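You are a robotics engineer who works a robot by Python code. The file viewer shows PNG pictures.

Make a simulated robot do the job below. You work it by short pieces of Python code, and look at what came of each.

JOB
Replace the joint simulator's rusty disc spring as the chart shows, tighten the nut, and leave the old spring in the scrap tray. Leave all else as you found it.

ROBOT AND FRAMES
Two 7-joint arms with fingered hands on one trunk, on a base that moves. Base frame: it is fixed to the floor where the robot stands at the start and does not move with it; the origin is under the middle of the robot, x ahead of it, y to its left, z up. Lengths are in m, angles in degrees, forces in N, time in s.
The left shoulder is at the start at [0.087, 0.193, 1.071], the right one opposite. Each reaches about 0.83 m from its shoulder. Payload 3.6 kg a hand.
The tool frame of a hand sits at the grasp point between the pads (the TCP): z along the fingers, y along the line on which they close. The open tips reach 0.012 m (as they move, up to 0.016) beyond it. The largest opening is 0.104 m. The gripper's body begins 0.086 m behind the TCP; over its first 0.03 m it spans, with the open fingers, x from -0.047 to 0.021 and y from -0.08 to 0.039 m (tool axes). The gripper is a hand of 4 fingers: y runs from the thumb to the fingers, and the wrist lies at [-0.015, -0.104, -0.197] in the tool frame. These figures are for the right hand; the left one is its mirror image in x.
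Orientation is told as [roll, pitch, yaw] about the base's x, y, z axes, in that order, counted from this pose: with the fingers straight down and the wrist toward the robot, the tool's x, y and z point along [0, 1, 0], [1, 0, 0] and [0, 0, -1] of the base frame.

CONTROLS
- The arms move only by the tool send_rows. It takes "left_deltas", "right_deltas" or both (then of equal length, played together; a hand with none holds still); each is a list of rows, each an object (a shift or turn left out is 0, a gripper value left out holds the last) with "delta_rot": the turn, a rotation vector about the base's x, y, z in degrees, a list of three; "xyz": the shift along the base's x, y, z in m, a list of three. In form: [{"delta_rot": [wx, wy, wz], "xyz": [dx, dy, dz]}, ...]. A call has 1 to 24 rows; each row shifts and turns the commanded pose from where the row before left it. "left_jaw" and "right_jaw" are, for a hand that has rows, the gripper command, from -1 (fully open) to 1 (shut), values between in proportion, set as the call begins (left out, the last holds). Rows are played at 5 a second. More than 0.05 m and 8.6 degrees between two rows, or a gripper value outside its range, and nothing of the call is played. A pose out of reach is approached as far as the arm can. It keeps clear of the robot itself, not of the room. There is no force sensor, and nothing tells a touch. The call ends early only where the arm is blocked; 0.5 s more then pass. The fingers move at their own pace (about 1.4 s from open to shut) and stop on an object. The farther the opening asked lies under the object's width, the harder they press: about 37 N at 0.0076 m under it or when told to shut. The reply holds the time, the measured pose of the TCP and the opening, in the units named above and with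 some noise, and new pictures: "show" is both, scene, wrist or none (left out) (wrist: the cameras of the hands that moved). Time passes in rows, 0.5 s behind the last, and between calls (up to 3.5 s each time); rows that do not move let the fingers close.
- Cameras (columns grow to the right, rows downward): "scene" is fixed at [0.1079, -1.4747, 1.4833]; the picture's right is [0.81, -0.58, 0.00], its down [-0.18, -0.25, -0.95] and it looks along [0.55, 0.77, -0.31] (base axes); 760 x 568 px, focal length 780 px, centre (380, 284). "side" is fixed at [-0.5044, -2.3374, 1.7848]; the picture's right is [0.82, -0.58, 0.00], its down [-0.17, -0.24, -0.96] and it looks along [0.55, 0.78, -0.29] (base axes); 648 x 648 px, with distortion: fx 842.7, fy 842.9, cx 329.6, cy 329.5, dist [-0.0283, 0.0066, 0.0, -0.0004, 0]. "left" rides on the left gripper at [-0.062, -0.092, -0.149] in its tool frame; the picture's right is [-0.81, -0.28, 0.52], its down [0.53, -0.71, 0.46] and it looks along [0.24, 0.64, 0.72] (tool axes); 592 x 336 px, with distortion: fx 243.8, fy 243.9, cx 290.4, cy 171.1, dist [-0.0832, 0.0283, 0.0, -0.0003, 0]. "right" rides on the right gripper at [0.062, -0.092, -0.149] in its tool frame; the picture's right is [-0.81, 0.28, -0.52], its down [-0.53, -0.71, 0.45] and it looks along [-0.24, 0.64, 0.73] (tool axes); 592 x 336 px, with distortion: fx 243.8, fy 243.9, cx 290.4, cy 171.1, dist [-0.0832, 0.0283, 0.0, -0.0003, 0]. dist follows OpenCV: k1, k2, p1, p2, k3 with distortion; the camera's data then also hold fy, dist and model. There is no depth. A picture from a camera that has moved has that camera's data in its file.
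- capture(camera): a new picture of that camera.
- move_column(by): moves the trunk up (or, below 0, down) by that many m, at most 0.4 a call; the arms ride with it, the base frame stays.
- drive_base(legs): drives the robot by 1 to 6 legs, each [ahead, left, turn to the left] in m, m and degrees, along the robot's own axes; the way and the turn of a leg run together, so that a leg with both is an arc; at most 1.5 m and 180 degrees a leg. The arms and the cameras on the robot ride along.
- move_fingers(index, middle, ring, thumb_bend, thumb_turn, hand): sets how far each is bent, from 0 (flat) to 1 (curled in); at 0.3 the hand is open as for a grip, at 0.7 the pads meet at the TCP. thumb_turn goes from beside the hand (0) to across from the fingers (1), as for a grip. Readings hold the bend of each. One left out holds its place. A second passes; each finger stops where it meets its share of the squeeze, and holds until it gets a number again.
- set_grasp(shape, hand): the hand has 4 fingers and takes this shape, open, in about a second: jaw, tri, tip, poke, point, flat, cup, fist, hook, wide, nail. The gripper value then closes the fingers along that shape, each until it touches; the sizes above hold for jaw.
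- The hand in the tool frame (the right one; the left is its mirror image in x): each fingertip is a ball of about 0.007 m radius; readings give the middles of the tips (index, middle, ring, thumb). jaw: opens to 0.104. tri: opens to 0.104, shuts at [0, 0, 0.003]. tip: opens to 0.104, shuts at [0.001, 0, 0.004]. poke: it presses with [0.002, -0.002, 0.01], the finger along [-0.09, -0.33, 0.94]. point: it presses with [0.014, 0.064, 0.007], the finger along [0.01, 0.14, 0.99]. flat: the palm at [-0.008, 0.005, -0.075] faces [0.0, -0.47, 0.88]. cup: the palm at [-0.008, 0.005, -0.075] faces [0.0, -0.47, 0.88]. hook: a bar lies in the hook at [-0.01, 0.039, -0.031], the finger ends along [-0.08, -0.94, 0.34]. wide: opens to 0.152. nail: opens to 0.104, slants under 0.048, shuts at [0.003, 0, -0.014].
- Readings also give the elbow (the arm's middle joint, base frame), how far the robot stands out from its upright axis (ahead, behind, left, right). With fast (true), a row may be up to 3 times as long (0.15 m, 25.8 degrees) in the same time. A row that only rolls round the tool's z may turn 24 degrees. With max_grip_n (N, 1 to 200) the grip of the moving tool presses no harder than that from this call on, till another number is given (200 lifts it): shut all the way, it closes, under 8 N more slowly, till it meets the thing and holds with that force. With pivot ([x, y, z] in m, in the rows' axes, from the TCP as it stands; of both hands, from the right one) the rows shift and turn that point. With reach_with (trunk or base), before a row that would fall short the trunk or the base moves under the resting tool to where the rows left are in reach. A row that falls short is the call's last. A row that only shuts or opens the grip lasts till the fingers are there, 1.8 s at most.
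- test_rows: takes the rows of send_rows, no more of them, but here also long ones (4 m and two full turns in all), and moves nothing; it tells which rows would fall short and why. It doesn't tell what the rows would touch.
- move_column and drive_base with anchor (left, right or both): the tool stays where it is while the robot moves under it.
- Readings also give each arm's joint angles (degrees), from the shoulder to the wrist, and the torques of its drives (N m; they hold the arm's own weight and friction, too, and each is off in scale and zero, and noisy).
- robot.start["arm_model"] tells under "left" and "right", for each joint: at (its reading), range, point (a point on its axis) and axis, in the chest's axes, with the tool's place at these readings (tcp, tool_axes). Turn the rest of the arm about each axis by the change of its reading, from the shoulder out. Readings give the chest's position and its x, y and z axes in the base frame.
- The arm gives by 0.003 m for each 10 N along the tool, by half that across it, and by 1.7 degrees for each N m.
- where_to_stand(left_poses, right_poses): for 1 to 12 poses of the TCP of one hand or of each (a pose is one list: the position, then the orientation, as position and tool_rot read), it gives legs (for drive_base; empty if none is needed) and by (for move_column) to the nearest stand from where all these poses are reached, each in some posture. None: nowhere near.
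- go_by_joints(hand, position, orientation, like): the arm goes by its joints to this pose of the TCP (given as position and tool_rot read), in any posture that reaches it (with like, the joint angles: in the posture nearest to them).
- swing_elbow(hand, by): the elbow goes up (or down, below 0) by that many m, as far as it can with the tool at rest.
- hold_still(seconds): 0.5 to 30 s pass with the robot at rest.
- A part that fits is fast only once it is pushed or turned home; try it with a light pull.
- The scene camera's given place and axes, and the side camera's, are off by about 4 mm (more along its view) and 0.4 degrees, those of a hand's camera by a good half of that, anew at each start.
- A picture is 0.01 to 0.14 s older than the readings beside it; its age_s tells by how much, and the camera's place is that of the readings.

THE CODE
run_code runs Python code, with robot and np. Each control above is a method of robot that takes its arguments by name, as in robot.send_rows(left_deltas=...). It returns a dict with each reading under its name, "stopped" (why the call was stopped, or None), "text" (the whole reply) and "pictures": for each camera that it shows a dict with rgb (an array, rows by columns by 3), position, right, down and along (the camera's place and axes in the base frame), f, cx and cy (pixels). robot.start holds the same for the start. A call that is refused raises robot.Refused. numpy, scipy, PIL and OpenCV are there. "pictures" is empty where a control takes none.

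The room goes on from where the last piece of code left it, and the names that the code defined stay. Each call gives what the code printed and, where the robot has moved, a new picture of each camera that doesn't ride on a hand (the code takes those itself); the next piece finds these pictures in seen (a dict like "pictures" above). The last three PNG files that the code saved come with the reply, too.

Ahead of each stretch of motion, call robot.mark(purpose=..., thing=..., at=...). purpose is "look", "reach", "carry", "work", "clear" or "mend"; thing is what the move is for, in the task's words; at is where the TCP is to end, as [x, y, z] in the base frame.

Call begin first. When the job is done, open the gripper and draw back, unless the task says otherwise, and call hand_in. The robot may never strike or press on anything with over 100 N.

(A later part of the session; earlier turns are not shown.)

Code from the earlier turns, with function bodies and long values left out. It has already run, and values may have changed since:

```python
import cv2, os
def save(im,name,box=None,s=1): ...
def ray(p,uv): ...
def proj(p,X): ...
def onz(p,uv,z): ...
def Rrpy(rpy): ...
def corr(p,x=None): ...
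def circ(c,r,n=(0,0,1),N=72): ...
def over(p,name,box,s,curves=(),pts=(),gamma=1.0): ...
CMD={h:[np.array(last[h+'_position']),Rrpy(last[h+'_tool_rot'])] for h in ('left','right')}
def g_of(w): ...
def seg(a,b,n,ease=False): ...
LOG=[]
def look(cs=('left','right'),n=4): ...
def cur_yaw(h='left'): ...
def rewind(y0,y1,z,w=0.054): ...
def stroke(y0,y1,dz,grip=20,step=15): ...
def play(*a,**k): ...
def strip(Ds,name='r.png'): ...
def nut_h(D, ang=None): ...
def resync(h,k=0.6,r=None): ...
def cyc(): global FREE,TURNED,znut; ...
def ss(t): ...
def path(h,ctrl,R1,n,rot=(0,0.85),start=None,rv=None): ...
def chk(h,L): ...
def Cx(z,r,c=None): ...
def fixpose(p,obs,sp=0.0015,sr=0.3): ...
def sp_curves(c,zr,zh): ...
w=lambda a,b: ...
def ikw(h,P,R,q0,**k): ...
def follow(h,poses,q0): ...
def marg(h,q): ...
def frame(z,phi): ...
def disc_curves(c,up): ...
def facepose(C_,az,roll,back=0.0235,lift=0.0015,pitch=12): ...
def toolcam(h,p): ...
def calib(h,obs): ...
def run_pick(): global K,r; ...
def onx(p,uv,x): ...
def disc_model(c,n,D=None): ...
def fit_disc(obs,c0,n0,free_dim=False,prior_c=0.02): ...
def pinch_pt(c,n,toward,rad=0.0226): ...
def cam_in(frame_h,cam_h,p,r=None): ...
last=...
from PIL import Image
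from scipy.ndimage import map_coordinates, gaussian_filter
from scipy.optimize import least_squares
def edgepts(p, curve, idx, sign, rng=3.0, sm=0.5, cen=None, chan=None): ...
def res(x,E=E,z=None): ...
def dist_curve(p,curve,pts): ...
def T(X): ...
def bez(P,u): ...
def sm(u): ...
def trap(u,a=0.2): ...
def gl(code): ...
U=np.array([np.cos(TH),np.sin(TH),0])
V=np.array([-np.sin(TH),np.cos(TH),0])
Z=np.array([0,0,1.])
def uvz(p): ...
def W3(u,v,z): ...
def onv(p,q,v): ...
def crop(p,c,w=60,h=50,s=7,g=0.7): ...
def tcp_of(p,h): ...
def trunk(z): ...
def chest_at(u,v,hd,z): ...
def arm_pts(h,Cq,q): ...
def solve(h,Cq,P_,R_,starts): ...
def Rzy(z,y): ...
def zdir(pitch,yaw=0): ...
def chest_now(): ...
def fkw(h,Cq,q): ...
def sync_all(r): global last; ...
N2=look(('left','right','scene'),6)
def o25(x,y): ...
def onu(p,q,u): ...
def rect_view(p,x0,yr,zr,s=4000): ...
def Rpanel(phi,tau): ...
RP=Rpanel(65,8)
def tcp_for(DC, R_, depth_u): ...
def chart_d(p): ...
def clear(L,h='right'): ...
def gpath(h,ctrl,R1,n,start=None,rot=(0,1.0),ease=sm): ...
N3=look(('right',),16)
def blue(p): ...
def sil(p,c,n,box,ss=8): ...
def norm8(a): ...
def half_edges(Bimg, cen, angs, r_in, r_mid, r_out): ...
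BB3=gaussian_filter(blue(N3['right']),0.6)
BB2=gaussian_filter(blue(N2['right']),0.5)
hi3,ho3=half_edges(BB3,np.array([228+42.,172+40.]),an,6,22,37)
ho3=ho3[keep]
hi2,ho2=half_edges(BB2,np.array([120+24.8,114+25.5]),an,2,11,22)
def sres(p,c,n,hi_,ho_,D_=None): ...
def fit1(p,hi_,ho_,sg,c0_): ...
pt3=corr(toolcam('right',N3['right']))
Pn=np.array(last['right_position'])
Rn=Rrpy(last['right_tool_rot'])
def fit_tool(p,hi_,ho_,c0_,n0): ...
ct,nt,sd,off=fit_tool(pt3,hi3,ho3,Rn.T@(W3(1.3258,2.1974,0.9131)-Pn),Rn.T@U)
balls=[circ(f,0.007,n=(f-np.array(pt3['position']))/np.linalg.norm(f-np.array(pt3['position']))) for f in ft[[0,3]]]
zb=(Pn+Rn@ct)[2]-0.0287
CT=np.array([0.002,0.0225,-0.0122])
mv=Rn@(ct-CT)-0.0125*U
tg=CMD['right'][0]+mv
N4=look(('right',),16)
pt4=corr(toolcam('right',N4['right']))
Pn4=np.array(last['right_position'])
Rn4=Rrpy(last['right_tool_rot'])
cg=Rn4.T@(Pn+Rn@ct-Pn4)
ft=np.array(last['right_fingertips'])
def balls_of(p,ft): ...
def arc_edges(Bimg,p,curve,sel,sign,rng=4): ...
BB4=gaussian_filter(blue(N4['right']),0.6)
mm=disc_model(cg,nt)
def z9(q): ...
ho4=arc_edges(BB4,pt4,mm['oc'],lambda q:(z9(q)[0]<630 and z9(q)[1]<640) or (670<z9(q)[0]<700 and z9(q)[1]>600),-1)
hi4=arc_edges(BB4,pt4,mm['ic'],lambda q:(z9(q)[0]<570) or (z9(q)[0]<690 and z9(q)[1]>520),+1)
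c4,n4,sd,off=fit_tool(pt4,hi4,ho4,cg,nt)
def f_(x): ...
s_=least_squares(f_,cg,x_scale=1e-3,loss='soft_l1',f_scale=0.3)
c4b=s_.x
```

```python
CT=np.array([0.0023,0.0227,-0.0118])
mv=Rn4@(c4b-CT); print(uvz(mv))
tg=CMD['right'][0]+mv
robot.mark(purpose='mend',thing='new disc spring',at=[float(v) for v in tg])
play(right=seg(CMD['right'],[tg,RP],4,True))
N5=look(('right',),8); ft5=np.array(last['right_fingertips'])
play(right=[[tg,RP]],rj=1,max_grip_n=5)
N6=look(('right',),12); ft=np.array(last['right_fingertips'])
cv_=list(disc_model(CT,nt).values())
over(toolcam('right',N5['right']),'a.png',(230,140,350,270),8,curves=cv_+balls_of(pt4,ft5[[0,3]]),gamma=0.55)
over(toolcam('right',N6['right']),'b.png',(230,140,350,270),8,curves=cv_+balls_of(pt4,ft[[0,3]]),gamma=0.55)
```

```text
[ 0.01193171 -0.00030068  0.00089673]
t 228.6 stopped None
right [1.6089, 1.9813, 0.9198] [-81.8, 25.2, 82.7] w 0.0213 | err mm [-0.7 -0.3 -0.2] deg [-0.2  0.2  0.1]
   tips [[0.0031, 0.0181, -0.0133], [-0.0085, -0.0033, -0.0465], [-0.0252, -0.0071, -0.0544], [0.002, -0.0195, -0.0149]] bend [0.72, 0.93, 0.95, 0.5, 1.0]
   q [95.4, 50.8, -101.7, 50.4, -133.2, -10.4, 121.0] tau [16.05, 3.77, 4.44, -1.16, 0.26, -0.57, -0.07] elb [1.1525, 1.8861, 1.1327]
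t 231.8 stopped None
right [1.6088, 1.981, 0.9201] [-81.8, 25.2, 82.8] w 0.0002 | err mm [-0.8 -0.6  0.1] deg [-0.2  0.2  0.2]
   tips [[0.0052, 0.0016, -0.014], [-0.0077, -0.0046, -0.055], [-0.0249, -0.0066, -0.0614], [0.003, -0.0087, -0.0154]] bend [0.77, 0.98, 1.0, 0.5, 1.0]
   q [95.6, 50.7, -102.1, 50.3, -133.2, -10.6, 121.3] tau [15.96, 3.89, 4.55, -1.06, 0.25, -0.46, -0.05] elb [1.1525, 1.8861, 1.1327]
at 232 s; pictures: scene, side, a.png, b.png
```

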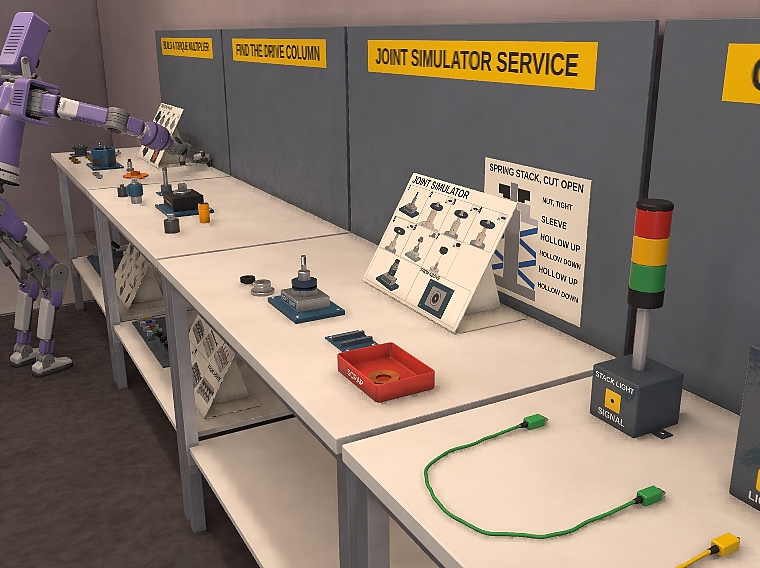

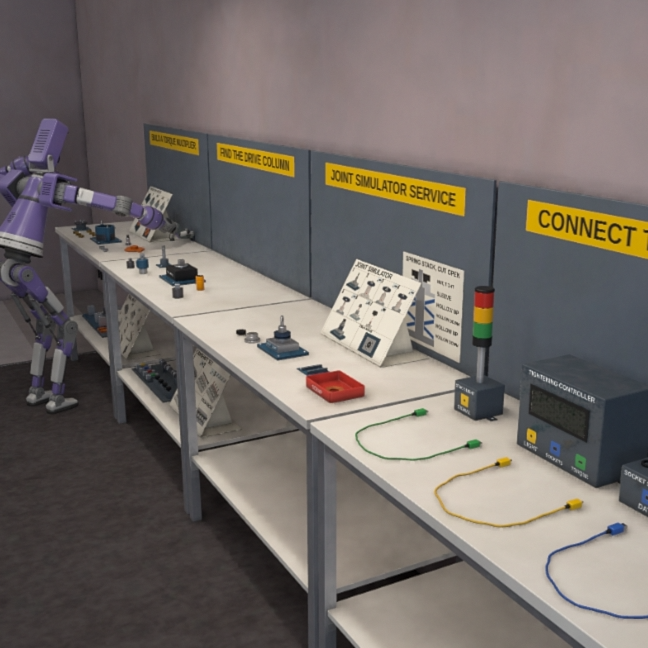

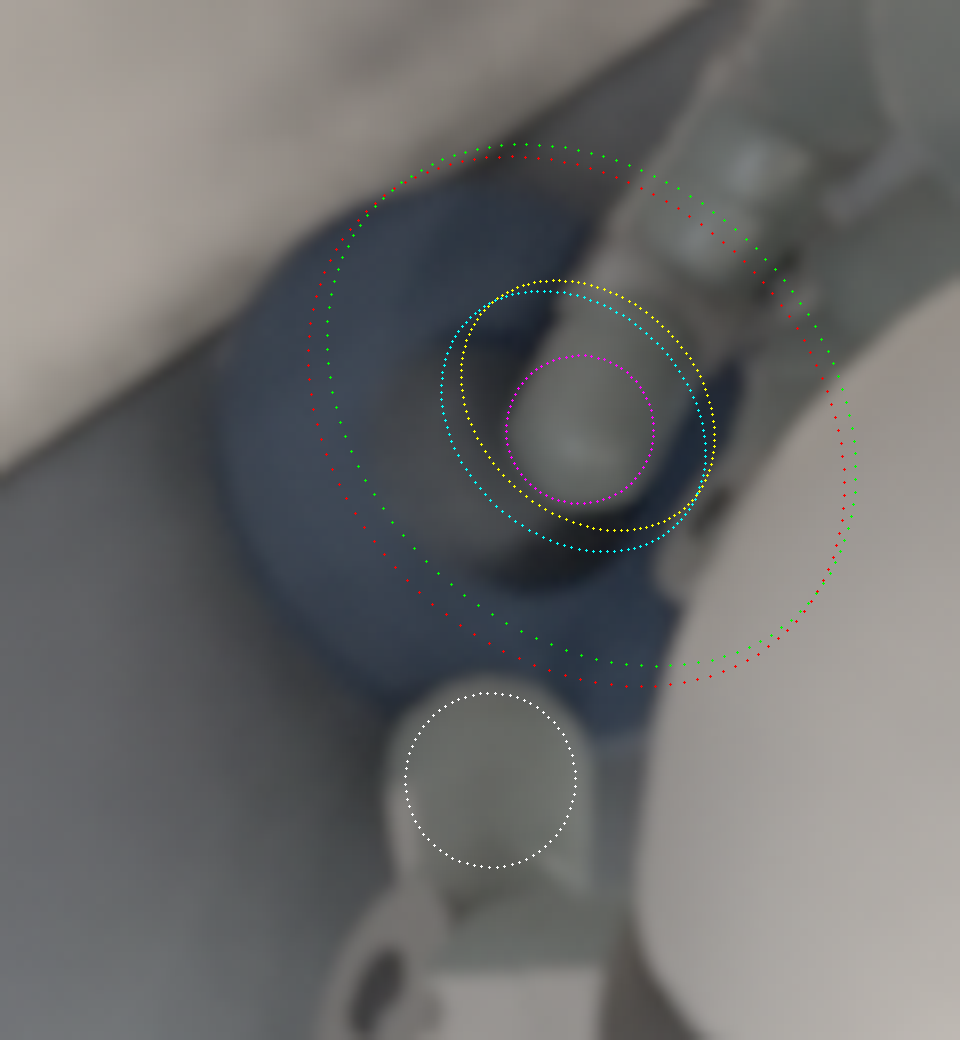

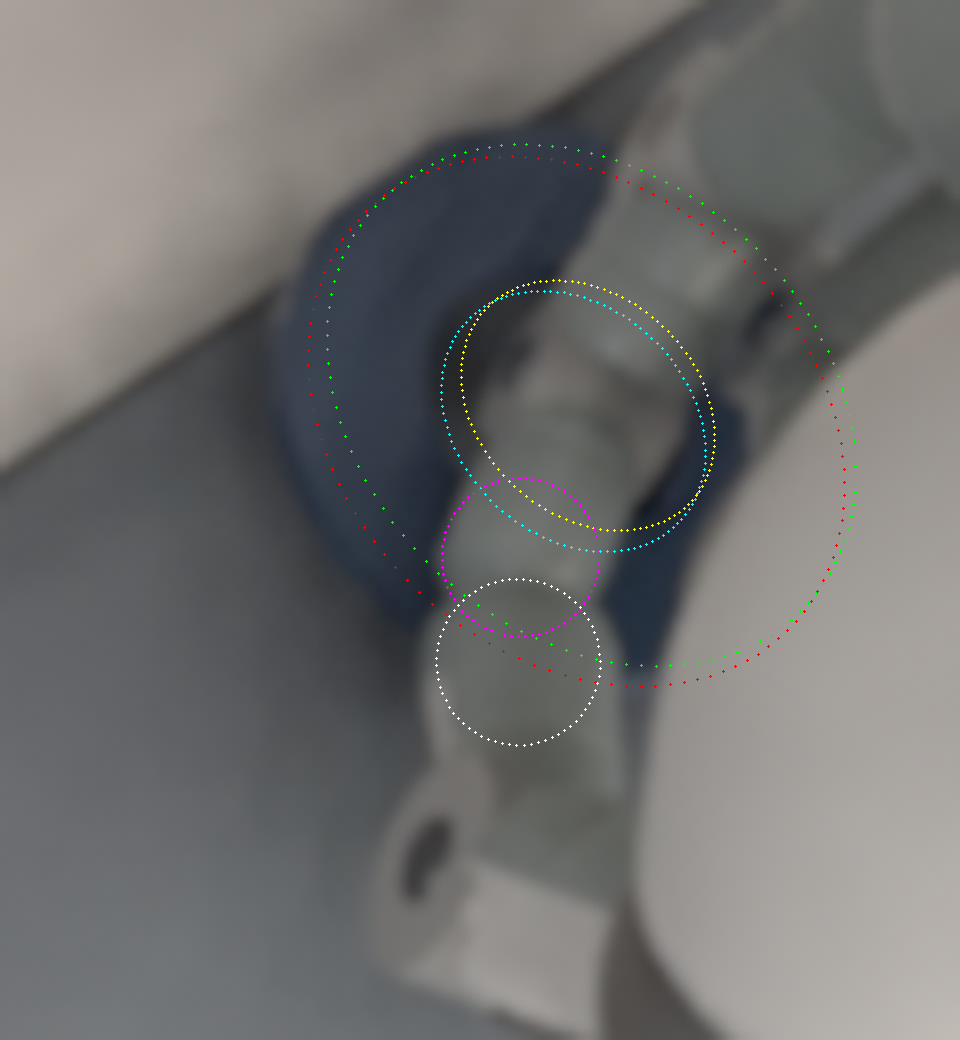

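```python
N7=look(('right',),16)
def bl_img(p,box,s): return cv2.resize(norm8(blue(p)[box[1]:box[3],box[0]:box[2]]),((box[2]-box[0])*s,(box[3]-box[1])*s),interpolation=cv2.INTER_CUBIC)
bxx=(240,140,340,250)
Image.fromarray(np.hstack([bl_img(N5['right'],bxx,8),bl_img(N7['right'],bxx,8)])).save('a.png')
over(N7['right'],'b.png',bxx,9,gamma=0.45)
save(look(('scene',),10)['scene']['rgb'],'c.png',box=(170,130,240,180),s=16)
```

```text
at 232 s; pictures: a.png, b.png, c.png
```

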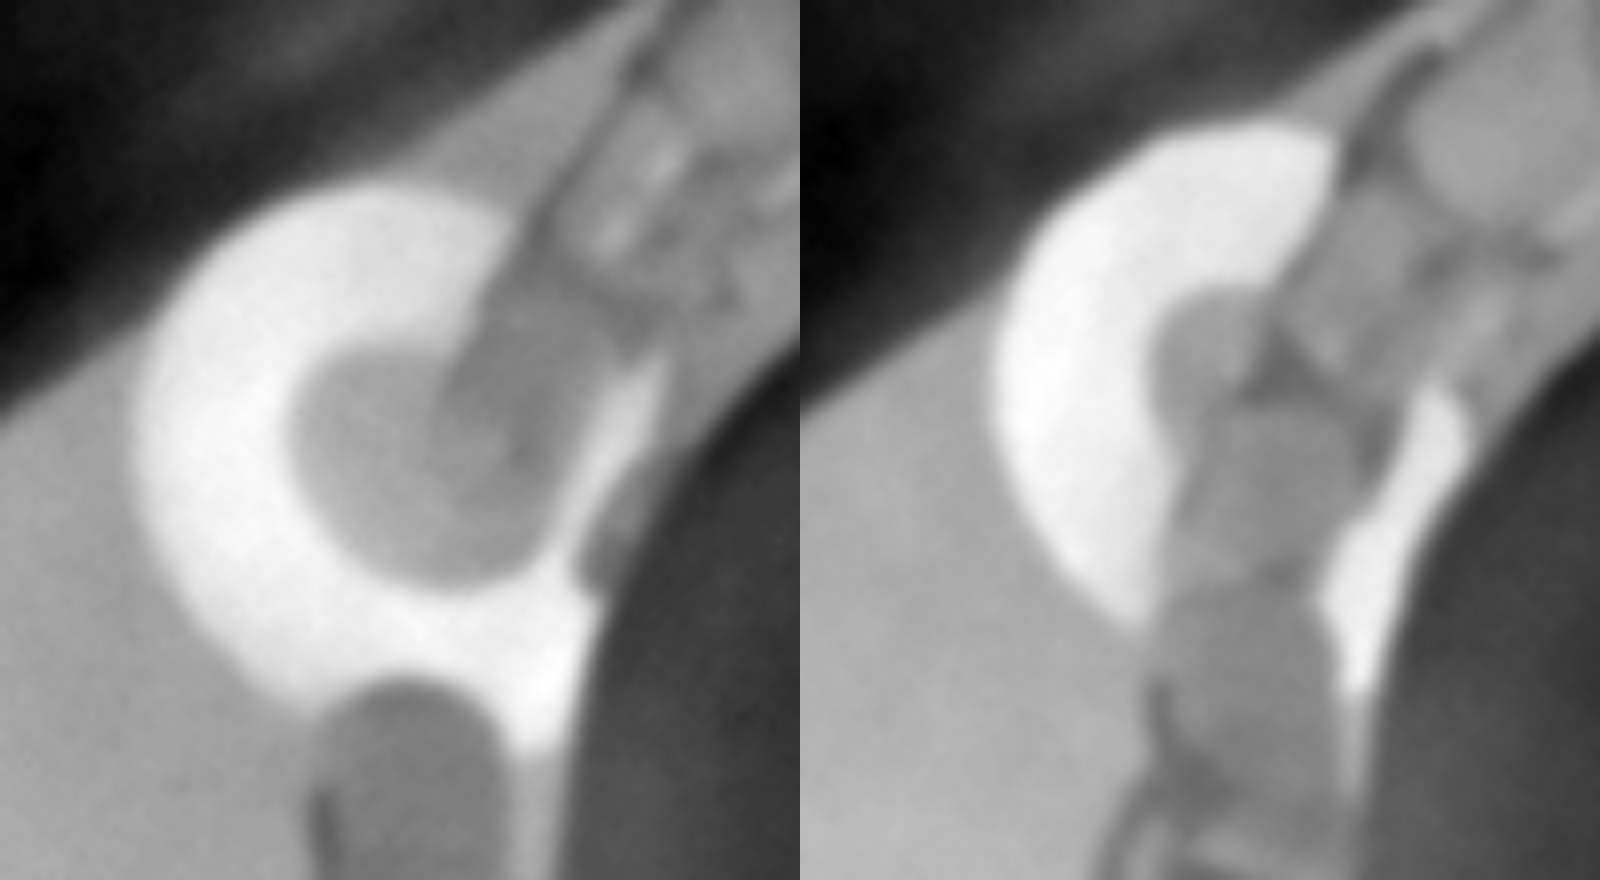

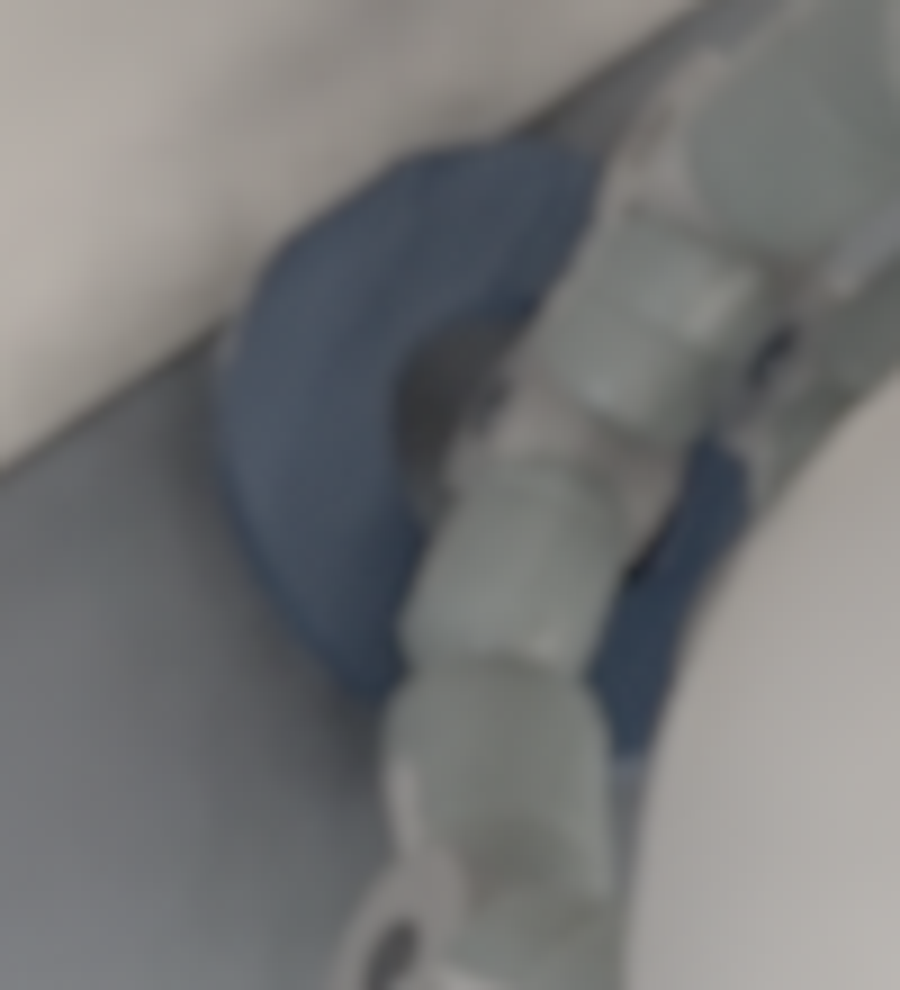

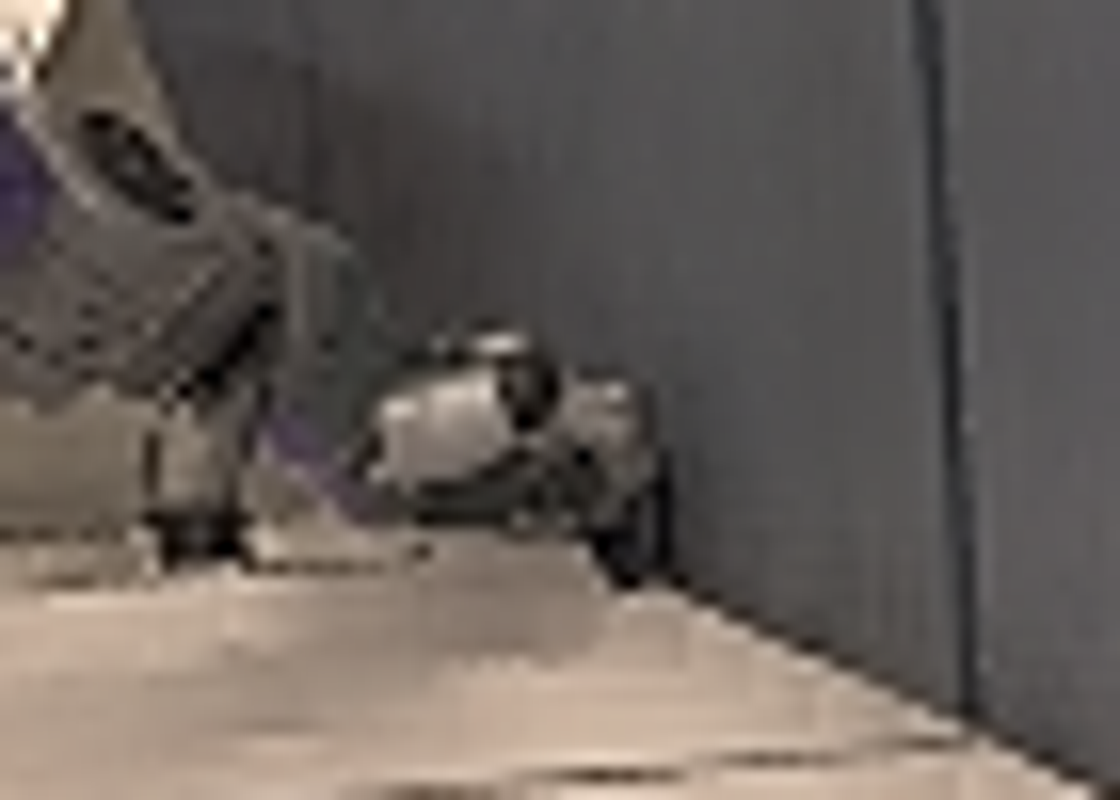

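```python
def snap(Bimg,pts,cen,sign,rng=3):
    out=[]
    for q0 in pts:
        nn=(q0-cen)/np.linalg.norm(q0-cen); s=np.arange(-rng,rng,.05); q=q0+s[:,None]*nn
        v=map_coordinates(Bimg,[q[:,1],q[:,0]],order=1,mode='nearest'); g=np.gradient(gaussian_filter(v,8))*sign
        out.append(q[np.argmax(g)])
    return np.array(out)
def u8(L,dx=0,box=(240,140),s=8): return (np.array(L,float)-[dx,0]+.5)/s-.5+box
BB5=gaussian_filter(blue(N5['right']),0.6); BB7=gaussian_filter(blue(N7['right']),0.6)
ho5=snap(BB5,u8([(490,207),(450,190),(400,182),(340,184),(280,205),(220,245),(175,295),(145,350),(132,420),(135,490),(152,555),(185,610),(230,660),(285,705),(530,757)]),u8([(430,470)])[0],-1)
hi5=snap(BB5,u8([(420,350),(370,345),(320,360),(290,410),(292,470),(320,530),(370,575),(440,597),(500,587),(540,560)]),u8([(430,470)])[0],+1)
ho7=snap(BB7,u8([(1315,132),(1270,122),(1220,124),(1175,130),(1030,235),(1005,290),(993,350),(995,420),(1008,480),(1035,540),(1075,590),(1120,628),(1355,698)],800),u8([(1280,420)],800)[0],-1)
hi7=snap(BB7,u8([(1250,288),(1210,288),(1175,305),(1152,345),(1152,400),(1168,450)],800),u8([(1280,420)],800)[0],+1)
Pn7=np.array(last['right_position']); Rn7=Rrpy(last['right_tool_rot'])
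FITS={}
for nm,hi_,ho_ in (('5',hi5,ho5),('7',hi7,ho7)):
    c_,n_,sd,off=fit_tool(pt4,hi_,ho_,np.array([0.004,0.022,-0.004]),nt); FITS[nm]=(c_,n_)
    mm=disc_model(c_,n_); allp=np.vstack(list(mm.values()))@Rn7.T+Pn7
    print(nm,np.round(c_,4),np.round(n_,3),round(sd,2),round(off,2),'world',np.round(uvz(Pn7+Rn7@c_),4),np.round(uvz(Rn7@n_),3),'min z',allp[:,2].min().round(4),'max u',(allp@U).max().round(4))
over(toolcam('right',N5['right']),'a.png',(230,140,350,270),8,curves=list(disc_model(*FITS['5']).values()),gamma=0.55)
over(toolcam('right',N7['right']),'b.png',(230,140,350,270),8,curves=list(disc_model(*FITS['7']).values()),gamma=0.55)
print(uvz(Pn7+Rn7@[0.003,0,-0.0075]))
```

```text
5 [ 0.0073  0.0141 -0.0086] [-0.132  0.074  0.988] 0.35 -0.02 world [1.3269 2.1842 0.9087] [ 0.997  0.068 -0.041] min z 0.88 max u 1.3309
7 [ 0.0054  0.0203 -0.0133] [-0.171  0.145  0.975] 0.46 -0.05 world [1.3225 2.1909 0.9084] [ 0.988  0.149 -0.035] min z 0.8797 max u 1.3276
[1.32861724 2.1731929  0.91838118]
at 232 s; pictures: a.png, b.png
```

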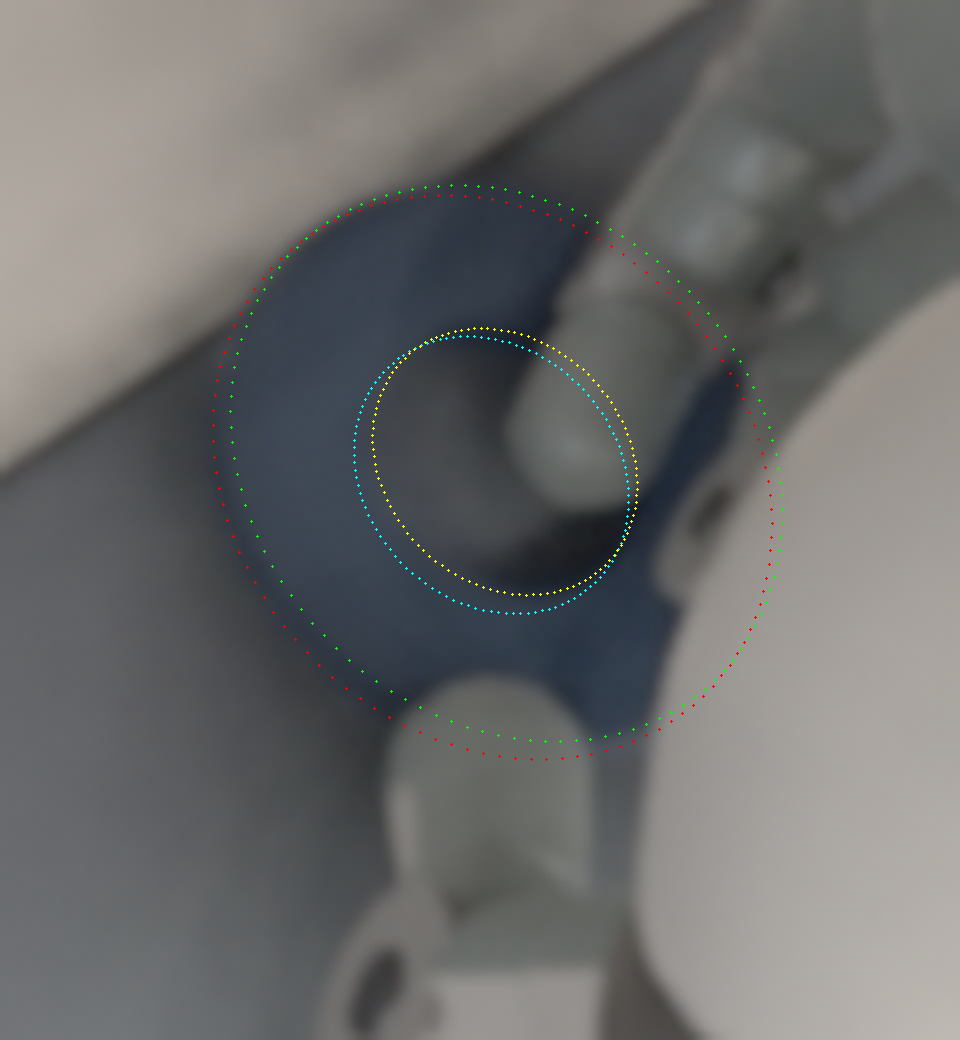

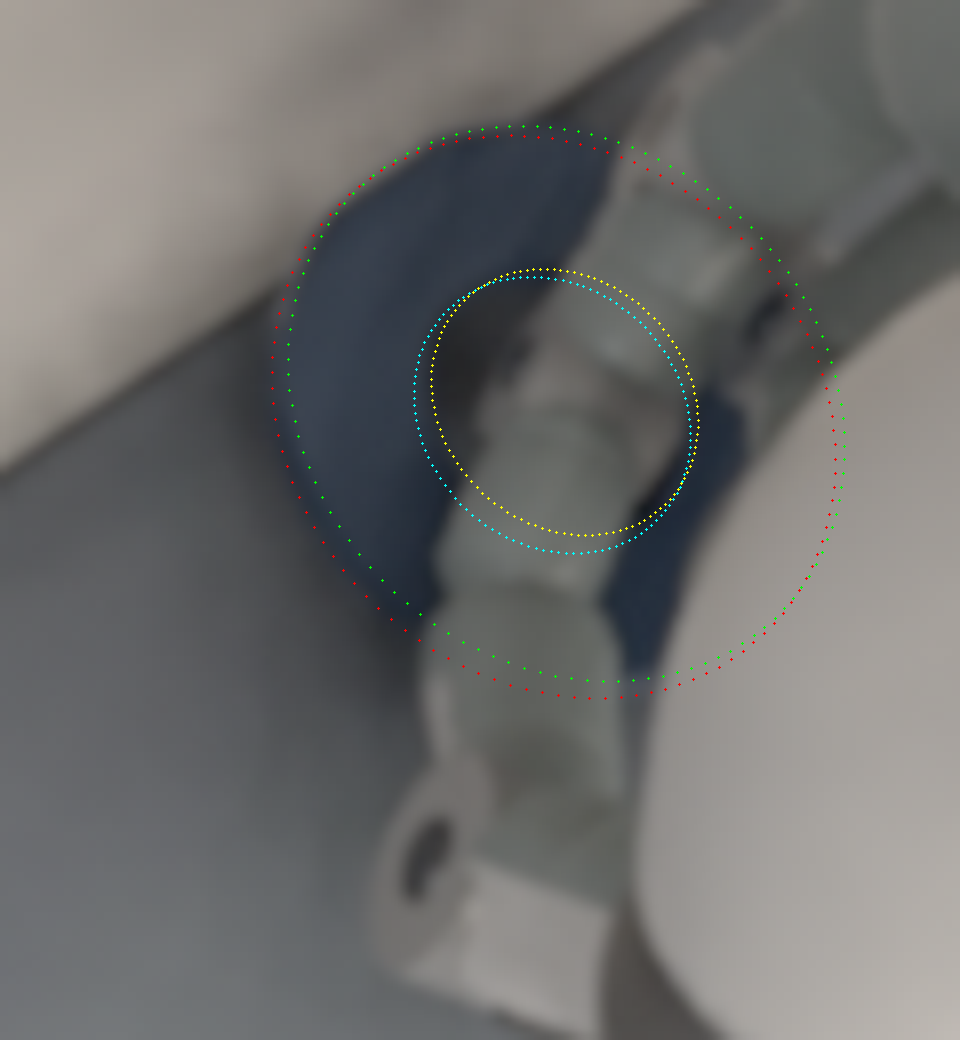

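```python
def wcam(p,r):
    t=corr(toolcam('right',p)); P_=np.array(r['right_position']); R_=Rrpy(r['right_tool_rot']); o=dict(t)
    o['position']=P_+R_@np.array(t['position'])
    for k in ('right','down','along'): o[k]=R_@np.array(t[k])
    o['name']='none'; return o
for i in range(len(LOG)-6,len(LOG)): print(i,LOG[i]['clock'],LOG[i]['right_position'],LOG[i]['right_tool_rot'])
r2,r3,r4=LOG[-5],LOG[-4],LOG[-3]
w2,w3,w4=wcam(N2['right'],r2),wcam(N3['right'],r3),wcam(N4['right'],r4)
def f_(x):
    D_=dict(R=x[5],r=x[6],h=x[7],t=x[8]); n=U+x[3]*V+x[4]*Z; n/=np.linalg.norm(n); out=[]
    for j,(p,hi_,ho_) in enumerate(((w2,hi2,ho2),(w3,hi3,ho3),(w4,hi4,ho4))):
        c=W3(*x[:3])+x[9+3*j:12+3*j]; ro,ri_=sres(p,c,n,hi_,ho_,D_); out+= [ro/0.3/np.sqrt(len(ro)/8),ri_/0.3/np.sqrt(len(ri_)/8)]
    return np.r_[np.concatenate(out),x[9:12]/0.002,x[12:]/0.001]
s_=least_squares(f_,[1.326,2.199,0.909,0,0,0.0287,0.014,0.003,0.0033]+[0]*9,x_scale=[1e-3]*3+[.02,.02]+[1e-3]*13); print(np.round(s_.x,4),np.sum(s_.fun**2))
J=s_.jac; print('sd',np.round(np.sqrt(np.diag(np.linalg.inv(J.T@J)))[:9],4))
# corner line from blueness edges in views 2 and 3
def line_pts(Bimg,p,vs,u0=1.336):
    Xs=np.array([W3(u0,v,0.88) for v in vs]); uv=proj(p,Xs); uv2=proj(p,Xs+0.01*V); out=[]
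    for a,b in zip(uv,uv2):
        t=(b-a)/np.linalg.norm(b-a); nn=np.array([t[1],-t[0]]); s=np.arange(-6,6,.05); q=a+s[:,None]*nn
        v=map_coordinates(Bimg,[q[:,1],q[:,0]],order=1,mode='nearest'); g=np.abs(np.gradient(gaussian_filter(v,8))); out.append(q[np.argmax(g)])
    return out
print([np.round(uvz(onz(w2,q,0.88))[:2],4).tolist() for q in line_pts(BB2,w2,[2.05,2.1,2.14,2.26,2.29])])
print([np.round(uvz(onz(w3,q,0.88))[:2],4).tolist() for q in line_pts(BB3,w3,[2.06,2.1,2.14,2.26,2.29])])
print([np.round(uvz(onz(w4,q,0.88))[:2],4).tolist() for q in line_pts(BB4,w4,[2.06,2.1,2.14,2.26,2.29])])
```

```text
60 216.0 [1.2104, 1.3369, 1.0997] [0.3, 75.3, 177.3]
61 221.9 [1.3542, 2.1123, 1.0998] [0.2, 75.3, -157.9]
62 226.0 [1.569, 2.0006, 0.9271] [-81.8, 25.2, 82.7]
63 227.5 [1.5993, 1.9863, 0.9191] [-81.8, 25.2, 82.7]
64 228.6 [1.6089, 1.9813, 0.9198] [-81.8, 25.2, 82.7]
65 231.8 [1.6088, 1.981, 0.9201] [-81.8, 25.2, 82.8]
[ 1.3279  2.1998  0.9095  0.0249 -0.0037  0.0288  0.0145  0.0035  0.0045  0.0015 -0.0017  0.001  -0.0007  0.0008 -0.0005  0.0003 -0.0004  0.0002] 64.47247358578545
sd [0.0012 0.     0.0007 0.0099 0.0097 0.0002 0.0002 0.0002 0.0004]
[[1.3381, 2.05], [1.3375, 2.1001], [1.3376, 2.1401], [1.3368, 2.2602], [1.3363, 2.2901]]
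[[1.3376, 2.0598], [1.337, 2.1001], [1.337, 2.1403], [1.3365, 2.2604], [1.3365, 2.2905]]
[[1.3418, 2.0594], [1.3412, 2.1007], [1.341, 2.1418], [1.34, 2.2642], [1.3358, 2.2897]]
at 232 s; pictures: none, as the robot has not moved
```

```python
tg=CMD['right'][0]-0.004*U
robot.mark(purpose='mend',thing='new disc spring',at=[float(v) for v in tg])
play(right=seg(CMD['right'],[tg,RP],2)+[[tg,RP]],rj=g_of(0.026))
N8=look(('right',),16); ft=np.array(last['right_fingertips']); r8=last
over(toolcam('right',N8['right']),'a.png',(240,140,340,250),8,curves=balls_of(pt4,ft[[0,3]]),gamma=0.5)
Image.fromarray(bl_img(N8['right'],(240,140,340,250),8)).save('b.png')
```

```text
t 232.8 stopped None
right [1.6065, 1.9827, 0.9202] [-81.8, 25.2, 82.7] w 0.0247 | err mm [0.9 0.6 0.2] deg [-0.2  0.2  0.1]
   tips [[0.0023, 0.0196, -0.013], [-0.0094, -0.0036, -0.0475], [-0.0247, -0.0072, -0.0549], [0.0018, -0.0209, -0.0147]] bend [0.71, 0.93, 0.95, 0.5, 1.0]
   q [94.6, 51.7, -99.8, 52.2, -132.7, -9.4, 119.2] tau [16.03, 3.81, 4.13, -0.62, 0.16, -0.6, -0.04] elb [1.1491, 1.8821, 1.1314]
at 233 s; pictures: scene, side, a.png, b.png
```

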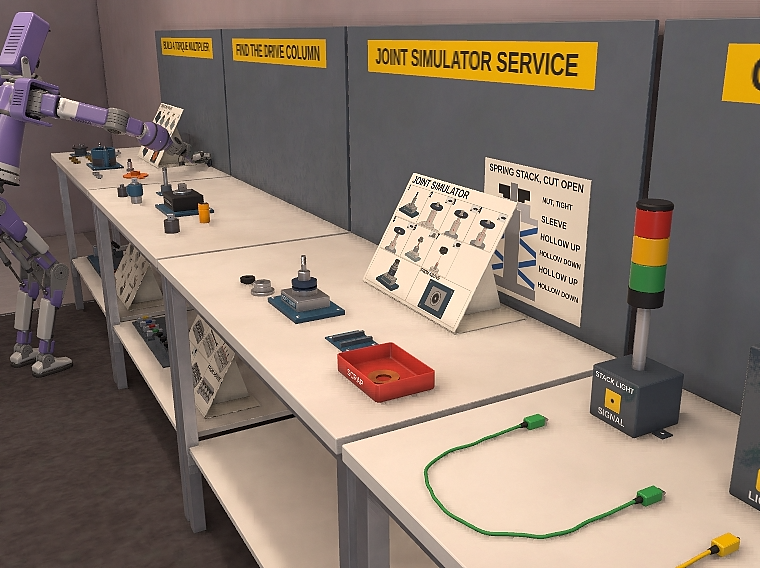

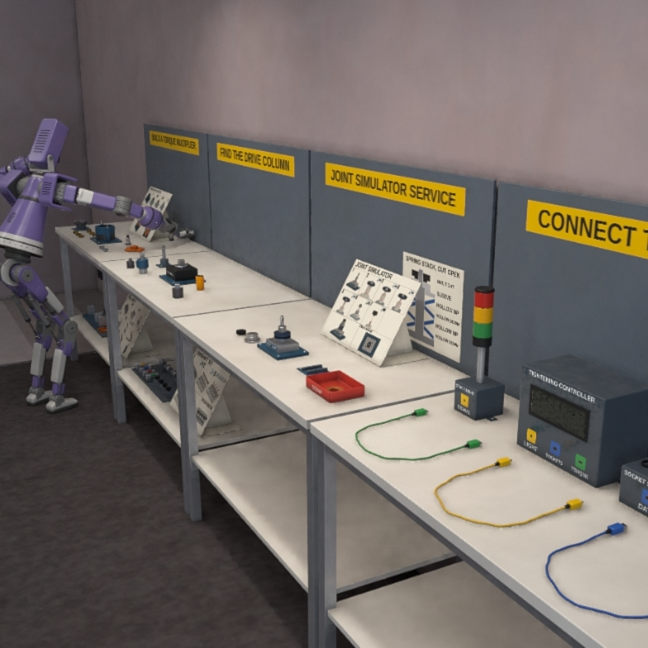

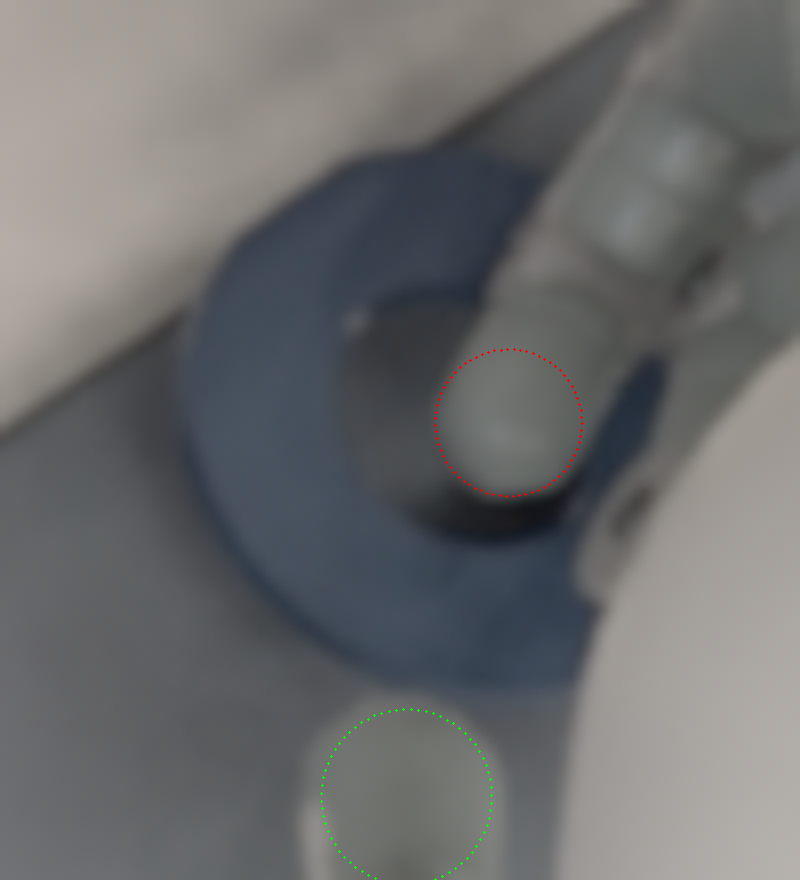

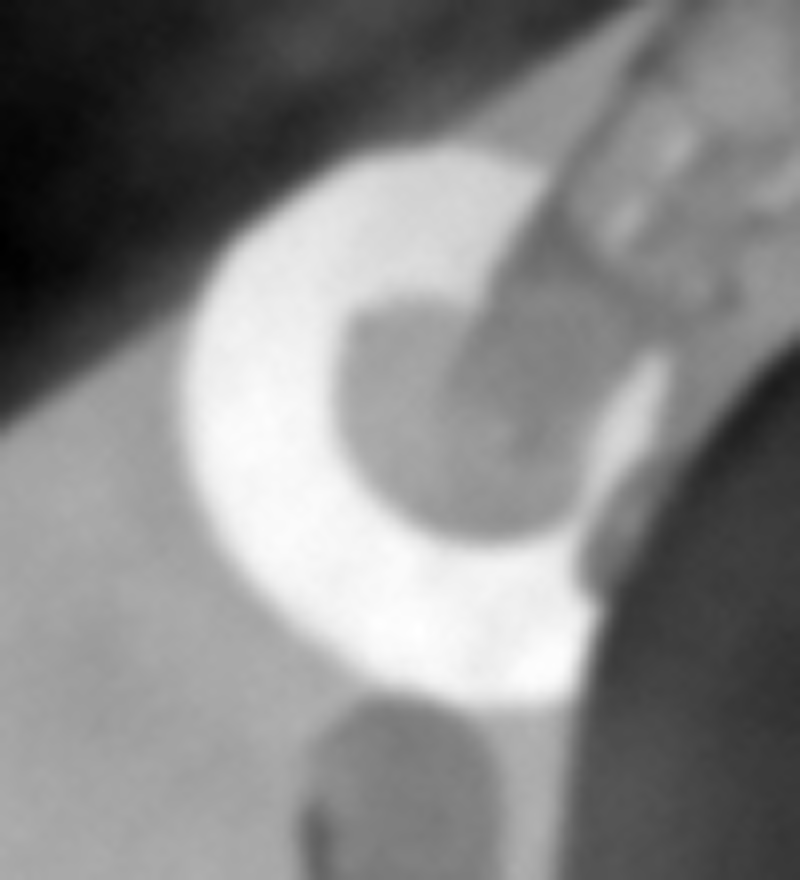

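```python
D2_=dict(R=0.0288,r=0.0145,h=0.0035,t=0.0045)
BB8=gaussian_filter(blue(N8['right']),0.6); cen=u8([(470,420)])[0]
ho8=snap(BB8,u8([(525,165),(480,150),(430,145),(385,150),(215,265),(190,320),(180,390),(185,460),(205,525),(240,585),(290,635),(340,670),(480,705),(520,707),(555,703)]),cen,-1)
hi8=snap(BB8,u8([(460,300),(420,293),(380,302),(336,360),(338,420),(360,475),(400,520),(450,542),(500,545),(545,535),(578,500),(592,450)]),cen,+1)
def fit_tool2(p,hi_,ho_,c0_,n0,D_,zc=None,r=None):
    e1=np.cross(n0,[0,1,0]); e1/=np.linalg.norm(e1); e2=np.cross(n0,e1)
    def nn(x): n=n0+x[3]*e1+x[4]*e2; return n/np.linalg.norm(n)
    def f_(x):
        ro,ri_=sres(p,x[:3],nn(x),hi_,ho_,D_); return np.r_[ro,ri_]
    s=least_squares(f_,list(c0_)+[0,0],x_scale=[1e-3]*3+[.02,.02],loss='soft_l1',f_scale=0.3); return s.x[:3],nn(s.x),np.std(s.fun)
for nm,hi_,ho_,rr in (('3',hi3,ho3,r3),('4',hi4,ho4,r4),('5',hi5,ho5,LOG[64]),('7',hi7,ho7,LOG[65]),('8',hi8,ho8,r8)):
    c_,n_,sd=fit_tool2(pt4,hi_,ho_,np.array([0.004,0.022,-0.004 if nm!='3' else 0.03]),nt,D2_); FITS[nm]=(c_,n_)
    P_=np.array(rr['right_position']); R_=Rrpy(rr['right_tool_rot']); allp=np.vstack(list(disc_model(c_,n_,D2_).values()))@R_.T+P_
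    print(nm,np.round(c_,4),np.round(n_,3),round(sd,2),'world',np.round(uvz(P_+R_@c_),4),np.round(uvz(R_@n_),3),'min z',allp[:,2].min().round(4),'max u',(allp@U).max().round(4),'nail u',round((P_+R_@[0.003,0,-0.0075])@U,4))
over(toolcam('right',N8['right']),'a.png',(240,140,340,250),9,curves=list(disc_model(*FITS['8'],D2_).values()),gamma=0.5)
```

```text
3 [0.0062 0.019  0.0347] [-0.15   0.029  0.988] 0.26 world [1.3278 2.2009 0.909 ] [ 0.999  0.033 -0.005] min z 0.8802 max u 1.3318 nail u 1.2866
4 [-0.0007  0.023   0.0013] [-0.166  0.01   0.986] 0.38 world [1.3277 2.1991 0.9098] [1.    0.023 0.017] min z 0.881 max u 1.3316 nail u 1.3185
5 [ 0.0067  0.0151 -0.0069] [-0.144  0.057  0.988] 0.3 world [1.3287 2.1856 0.9082] [ 0.998  0.056 -0.023] min z 0.8795 max u 1.3331 nail u 1.3287
7 [ 0.0051  0.0203 -0.013 ] [-0.192  0.11   0.975] 0.33 world [1.3228 2.191  0.9086] [ 0.992  0.126 -0.001] min z 0.8798 max u 1.3281 nail u 1.3286
8 [ 0.004   0.0225 -0.0065] [-0.159  0.117  0.98 ] 0.29 world [1.3268 2.1945 0.9078] [ 0.993  0.117 -0.034] min z 0.879 max u 1.3321 nail u 1.3261
at 233 s; pictures: a.png
```

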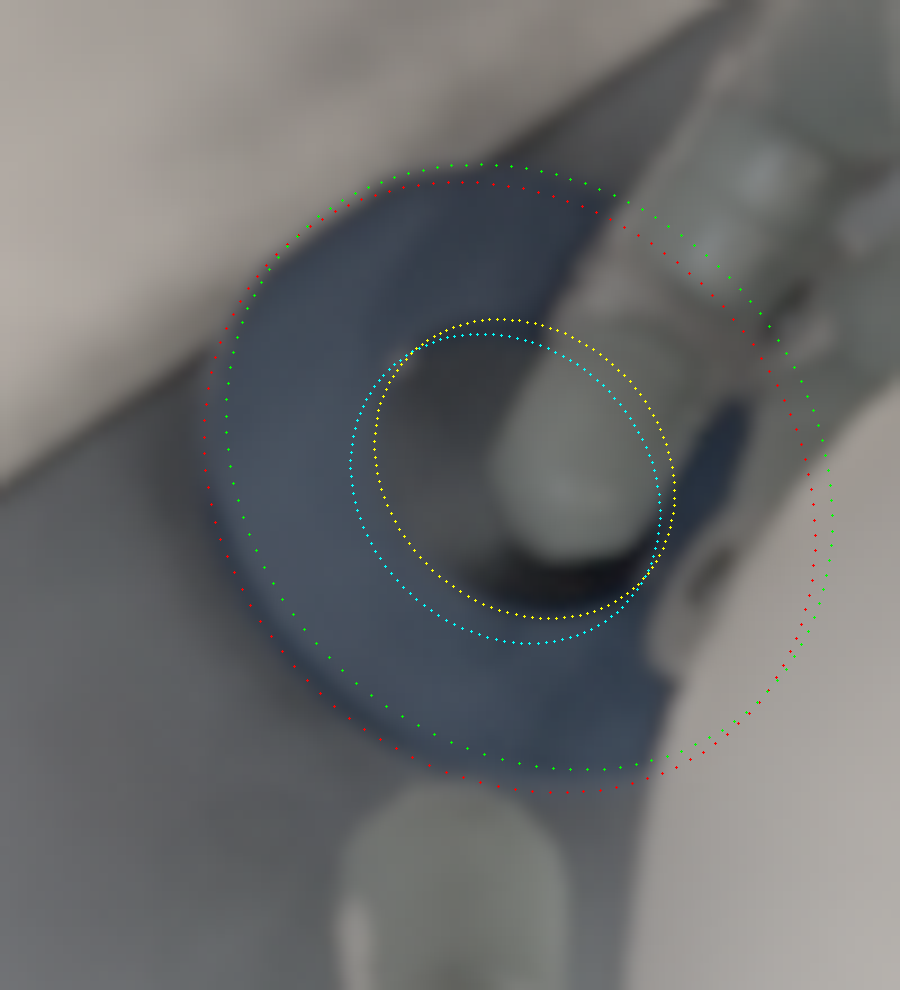

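```python
tg=CMD['right'][0]+0.009*U+RP@[0.0008,0.0003,0]
robot.mark(purpose='mend',thing='new disc spring',at=[float(v) for v in tg])
play(right=seg(CMD['right'],[tg,RP],4,True))
N9=look(('right',),16); ft=np.array(last['right_fingertips']); r9=last
P_=np.array(r9['right_position']); R_=Rrpy(r9['right_tool_rot']); print('nail u',(P_+R_@[0.003,0,-0.0075])@U,uvz(P_),uvz(tg))
over(toolcam('right',N9['right']),'a.png',(240,130,350,250),8,curves=balls_of(pt4,ft[[0,3]]),gamma=0.5)
Image.fromarray(bl_img(N9['right'],(240,130,350,250),8)).save('b.png')
```

```text
t 234.1 stopped None
right [1.6133, 1.9817, 0.9195] [-81.9, 25.3, 82.9] w 0.0252 | err mm [-1.1  0.8  0.3] deg [-0.3  0.1  0.4]
   tips [[0.0017, 0.02, -0.0144], [-0.0094, -0.0036, -0.0475], [-0.0247, -0.0072, -0.0549], [0.0018, -0.0209, -0.0147]] bend [0.71, 0.93, 0.95, 0.5, 1.0]
   q [96.6, 49.2, -105.0, 47.5, -133.4, -12.4, 123.6] tau [17.5, 4.35, 4.95, -1.4, 0.26, -0.39, -0.03] elb [1.1553, 1.8947, 1.1337]
nail u 1.3329922582093636 [1.34083424 2.17532419 0.9195    ] [1.34207019 2.1746688  0.9191822 ]
at 234 s; pictures: scene, side, a.png, b.png
```

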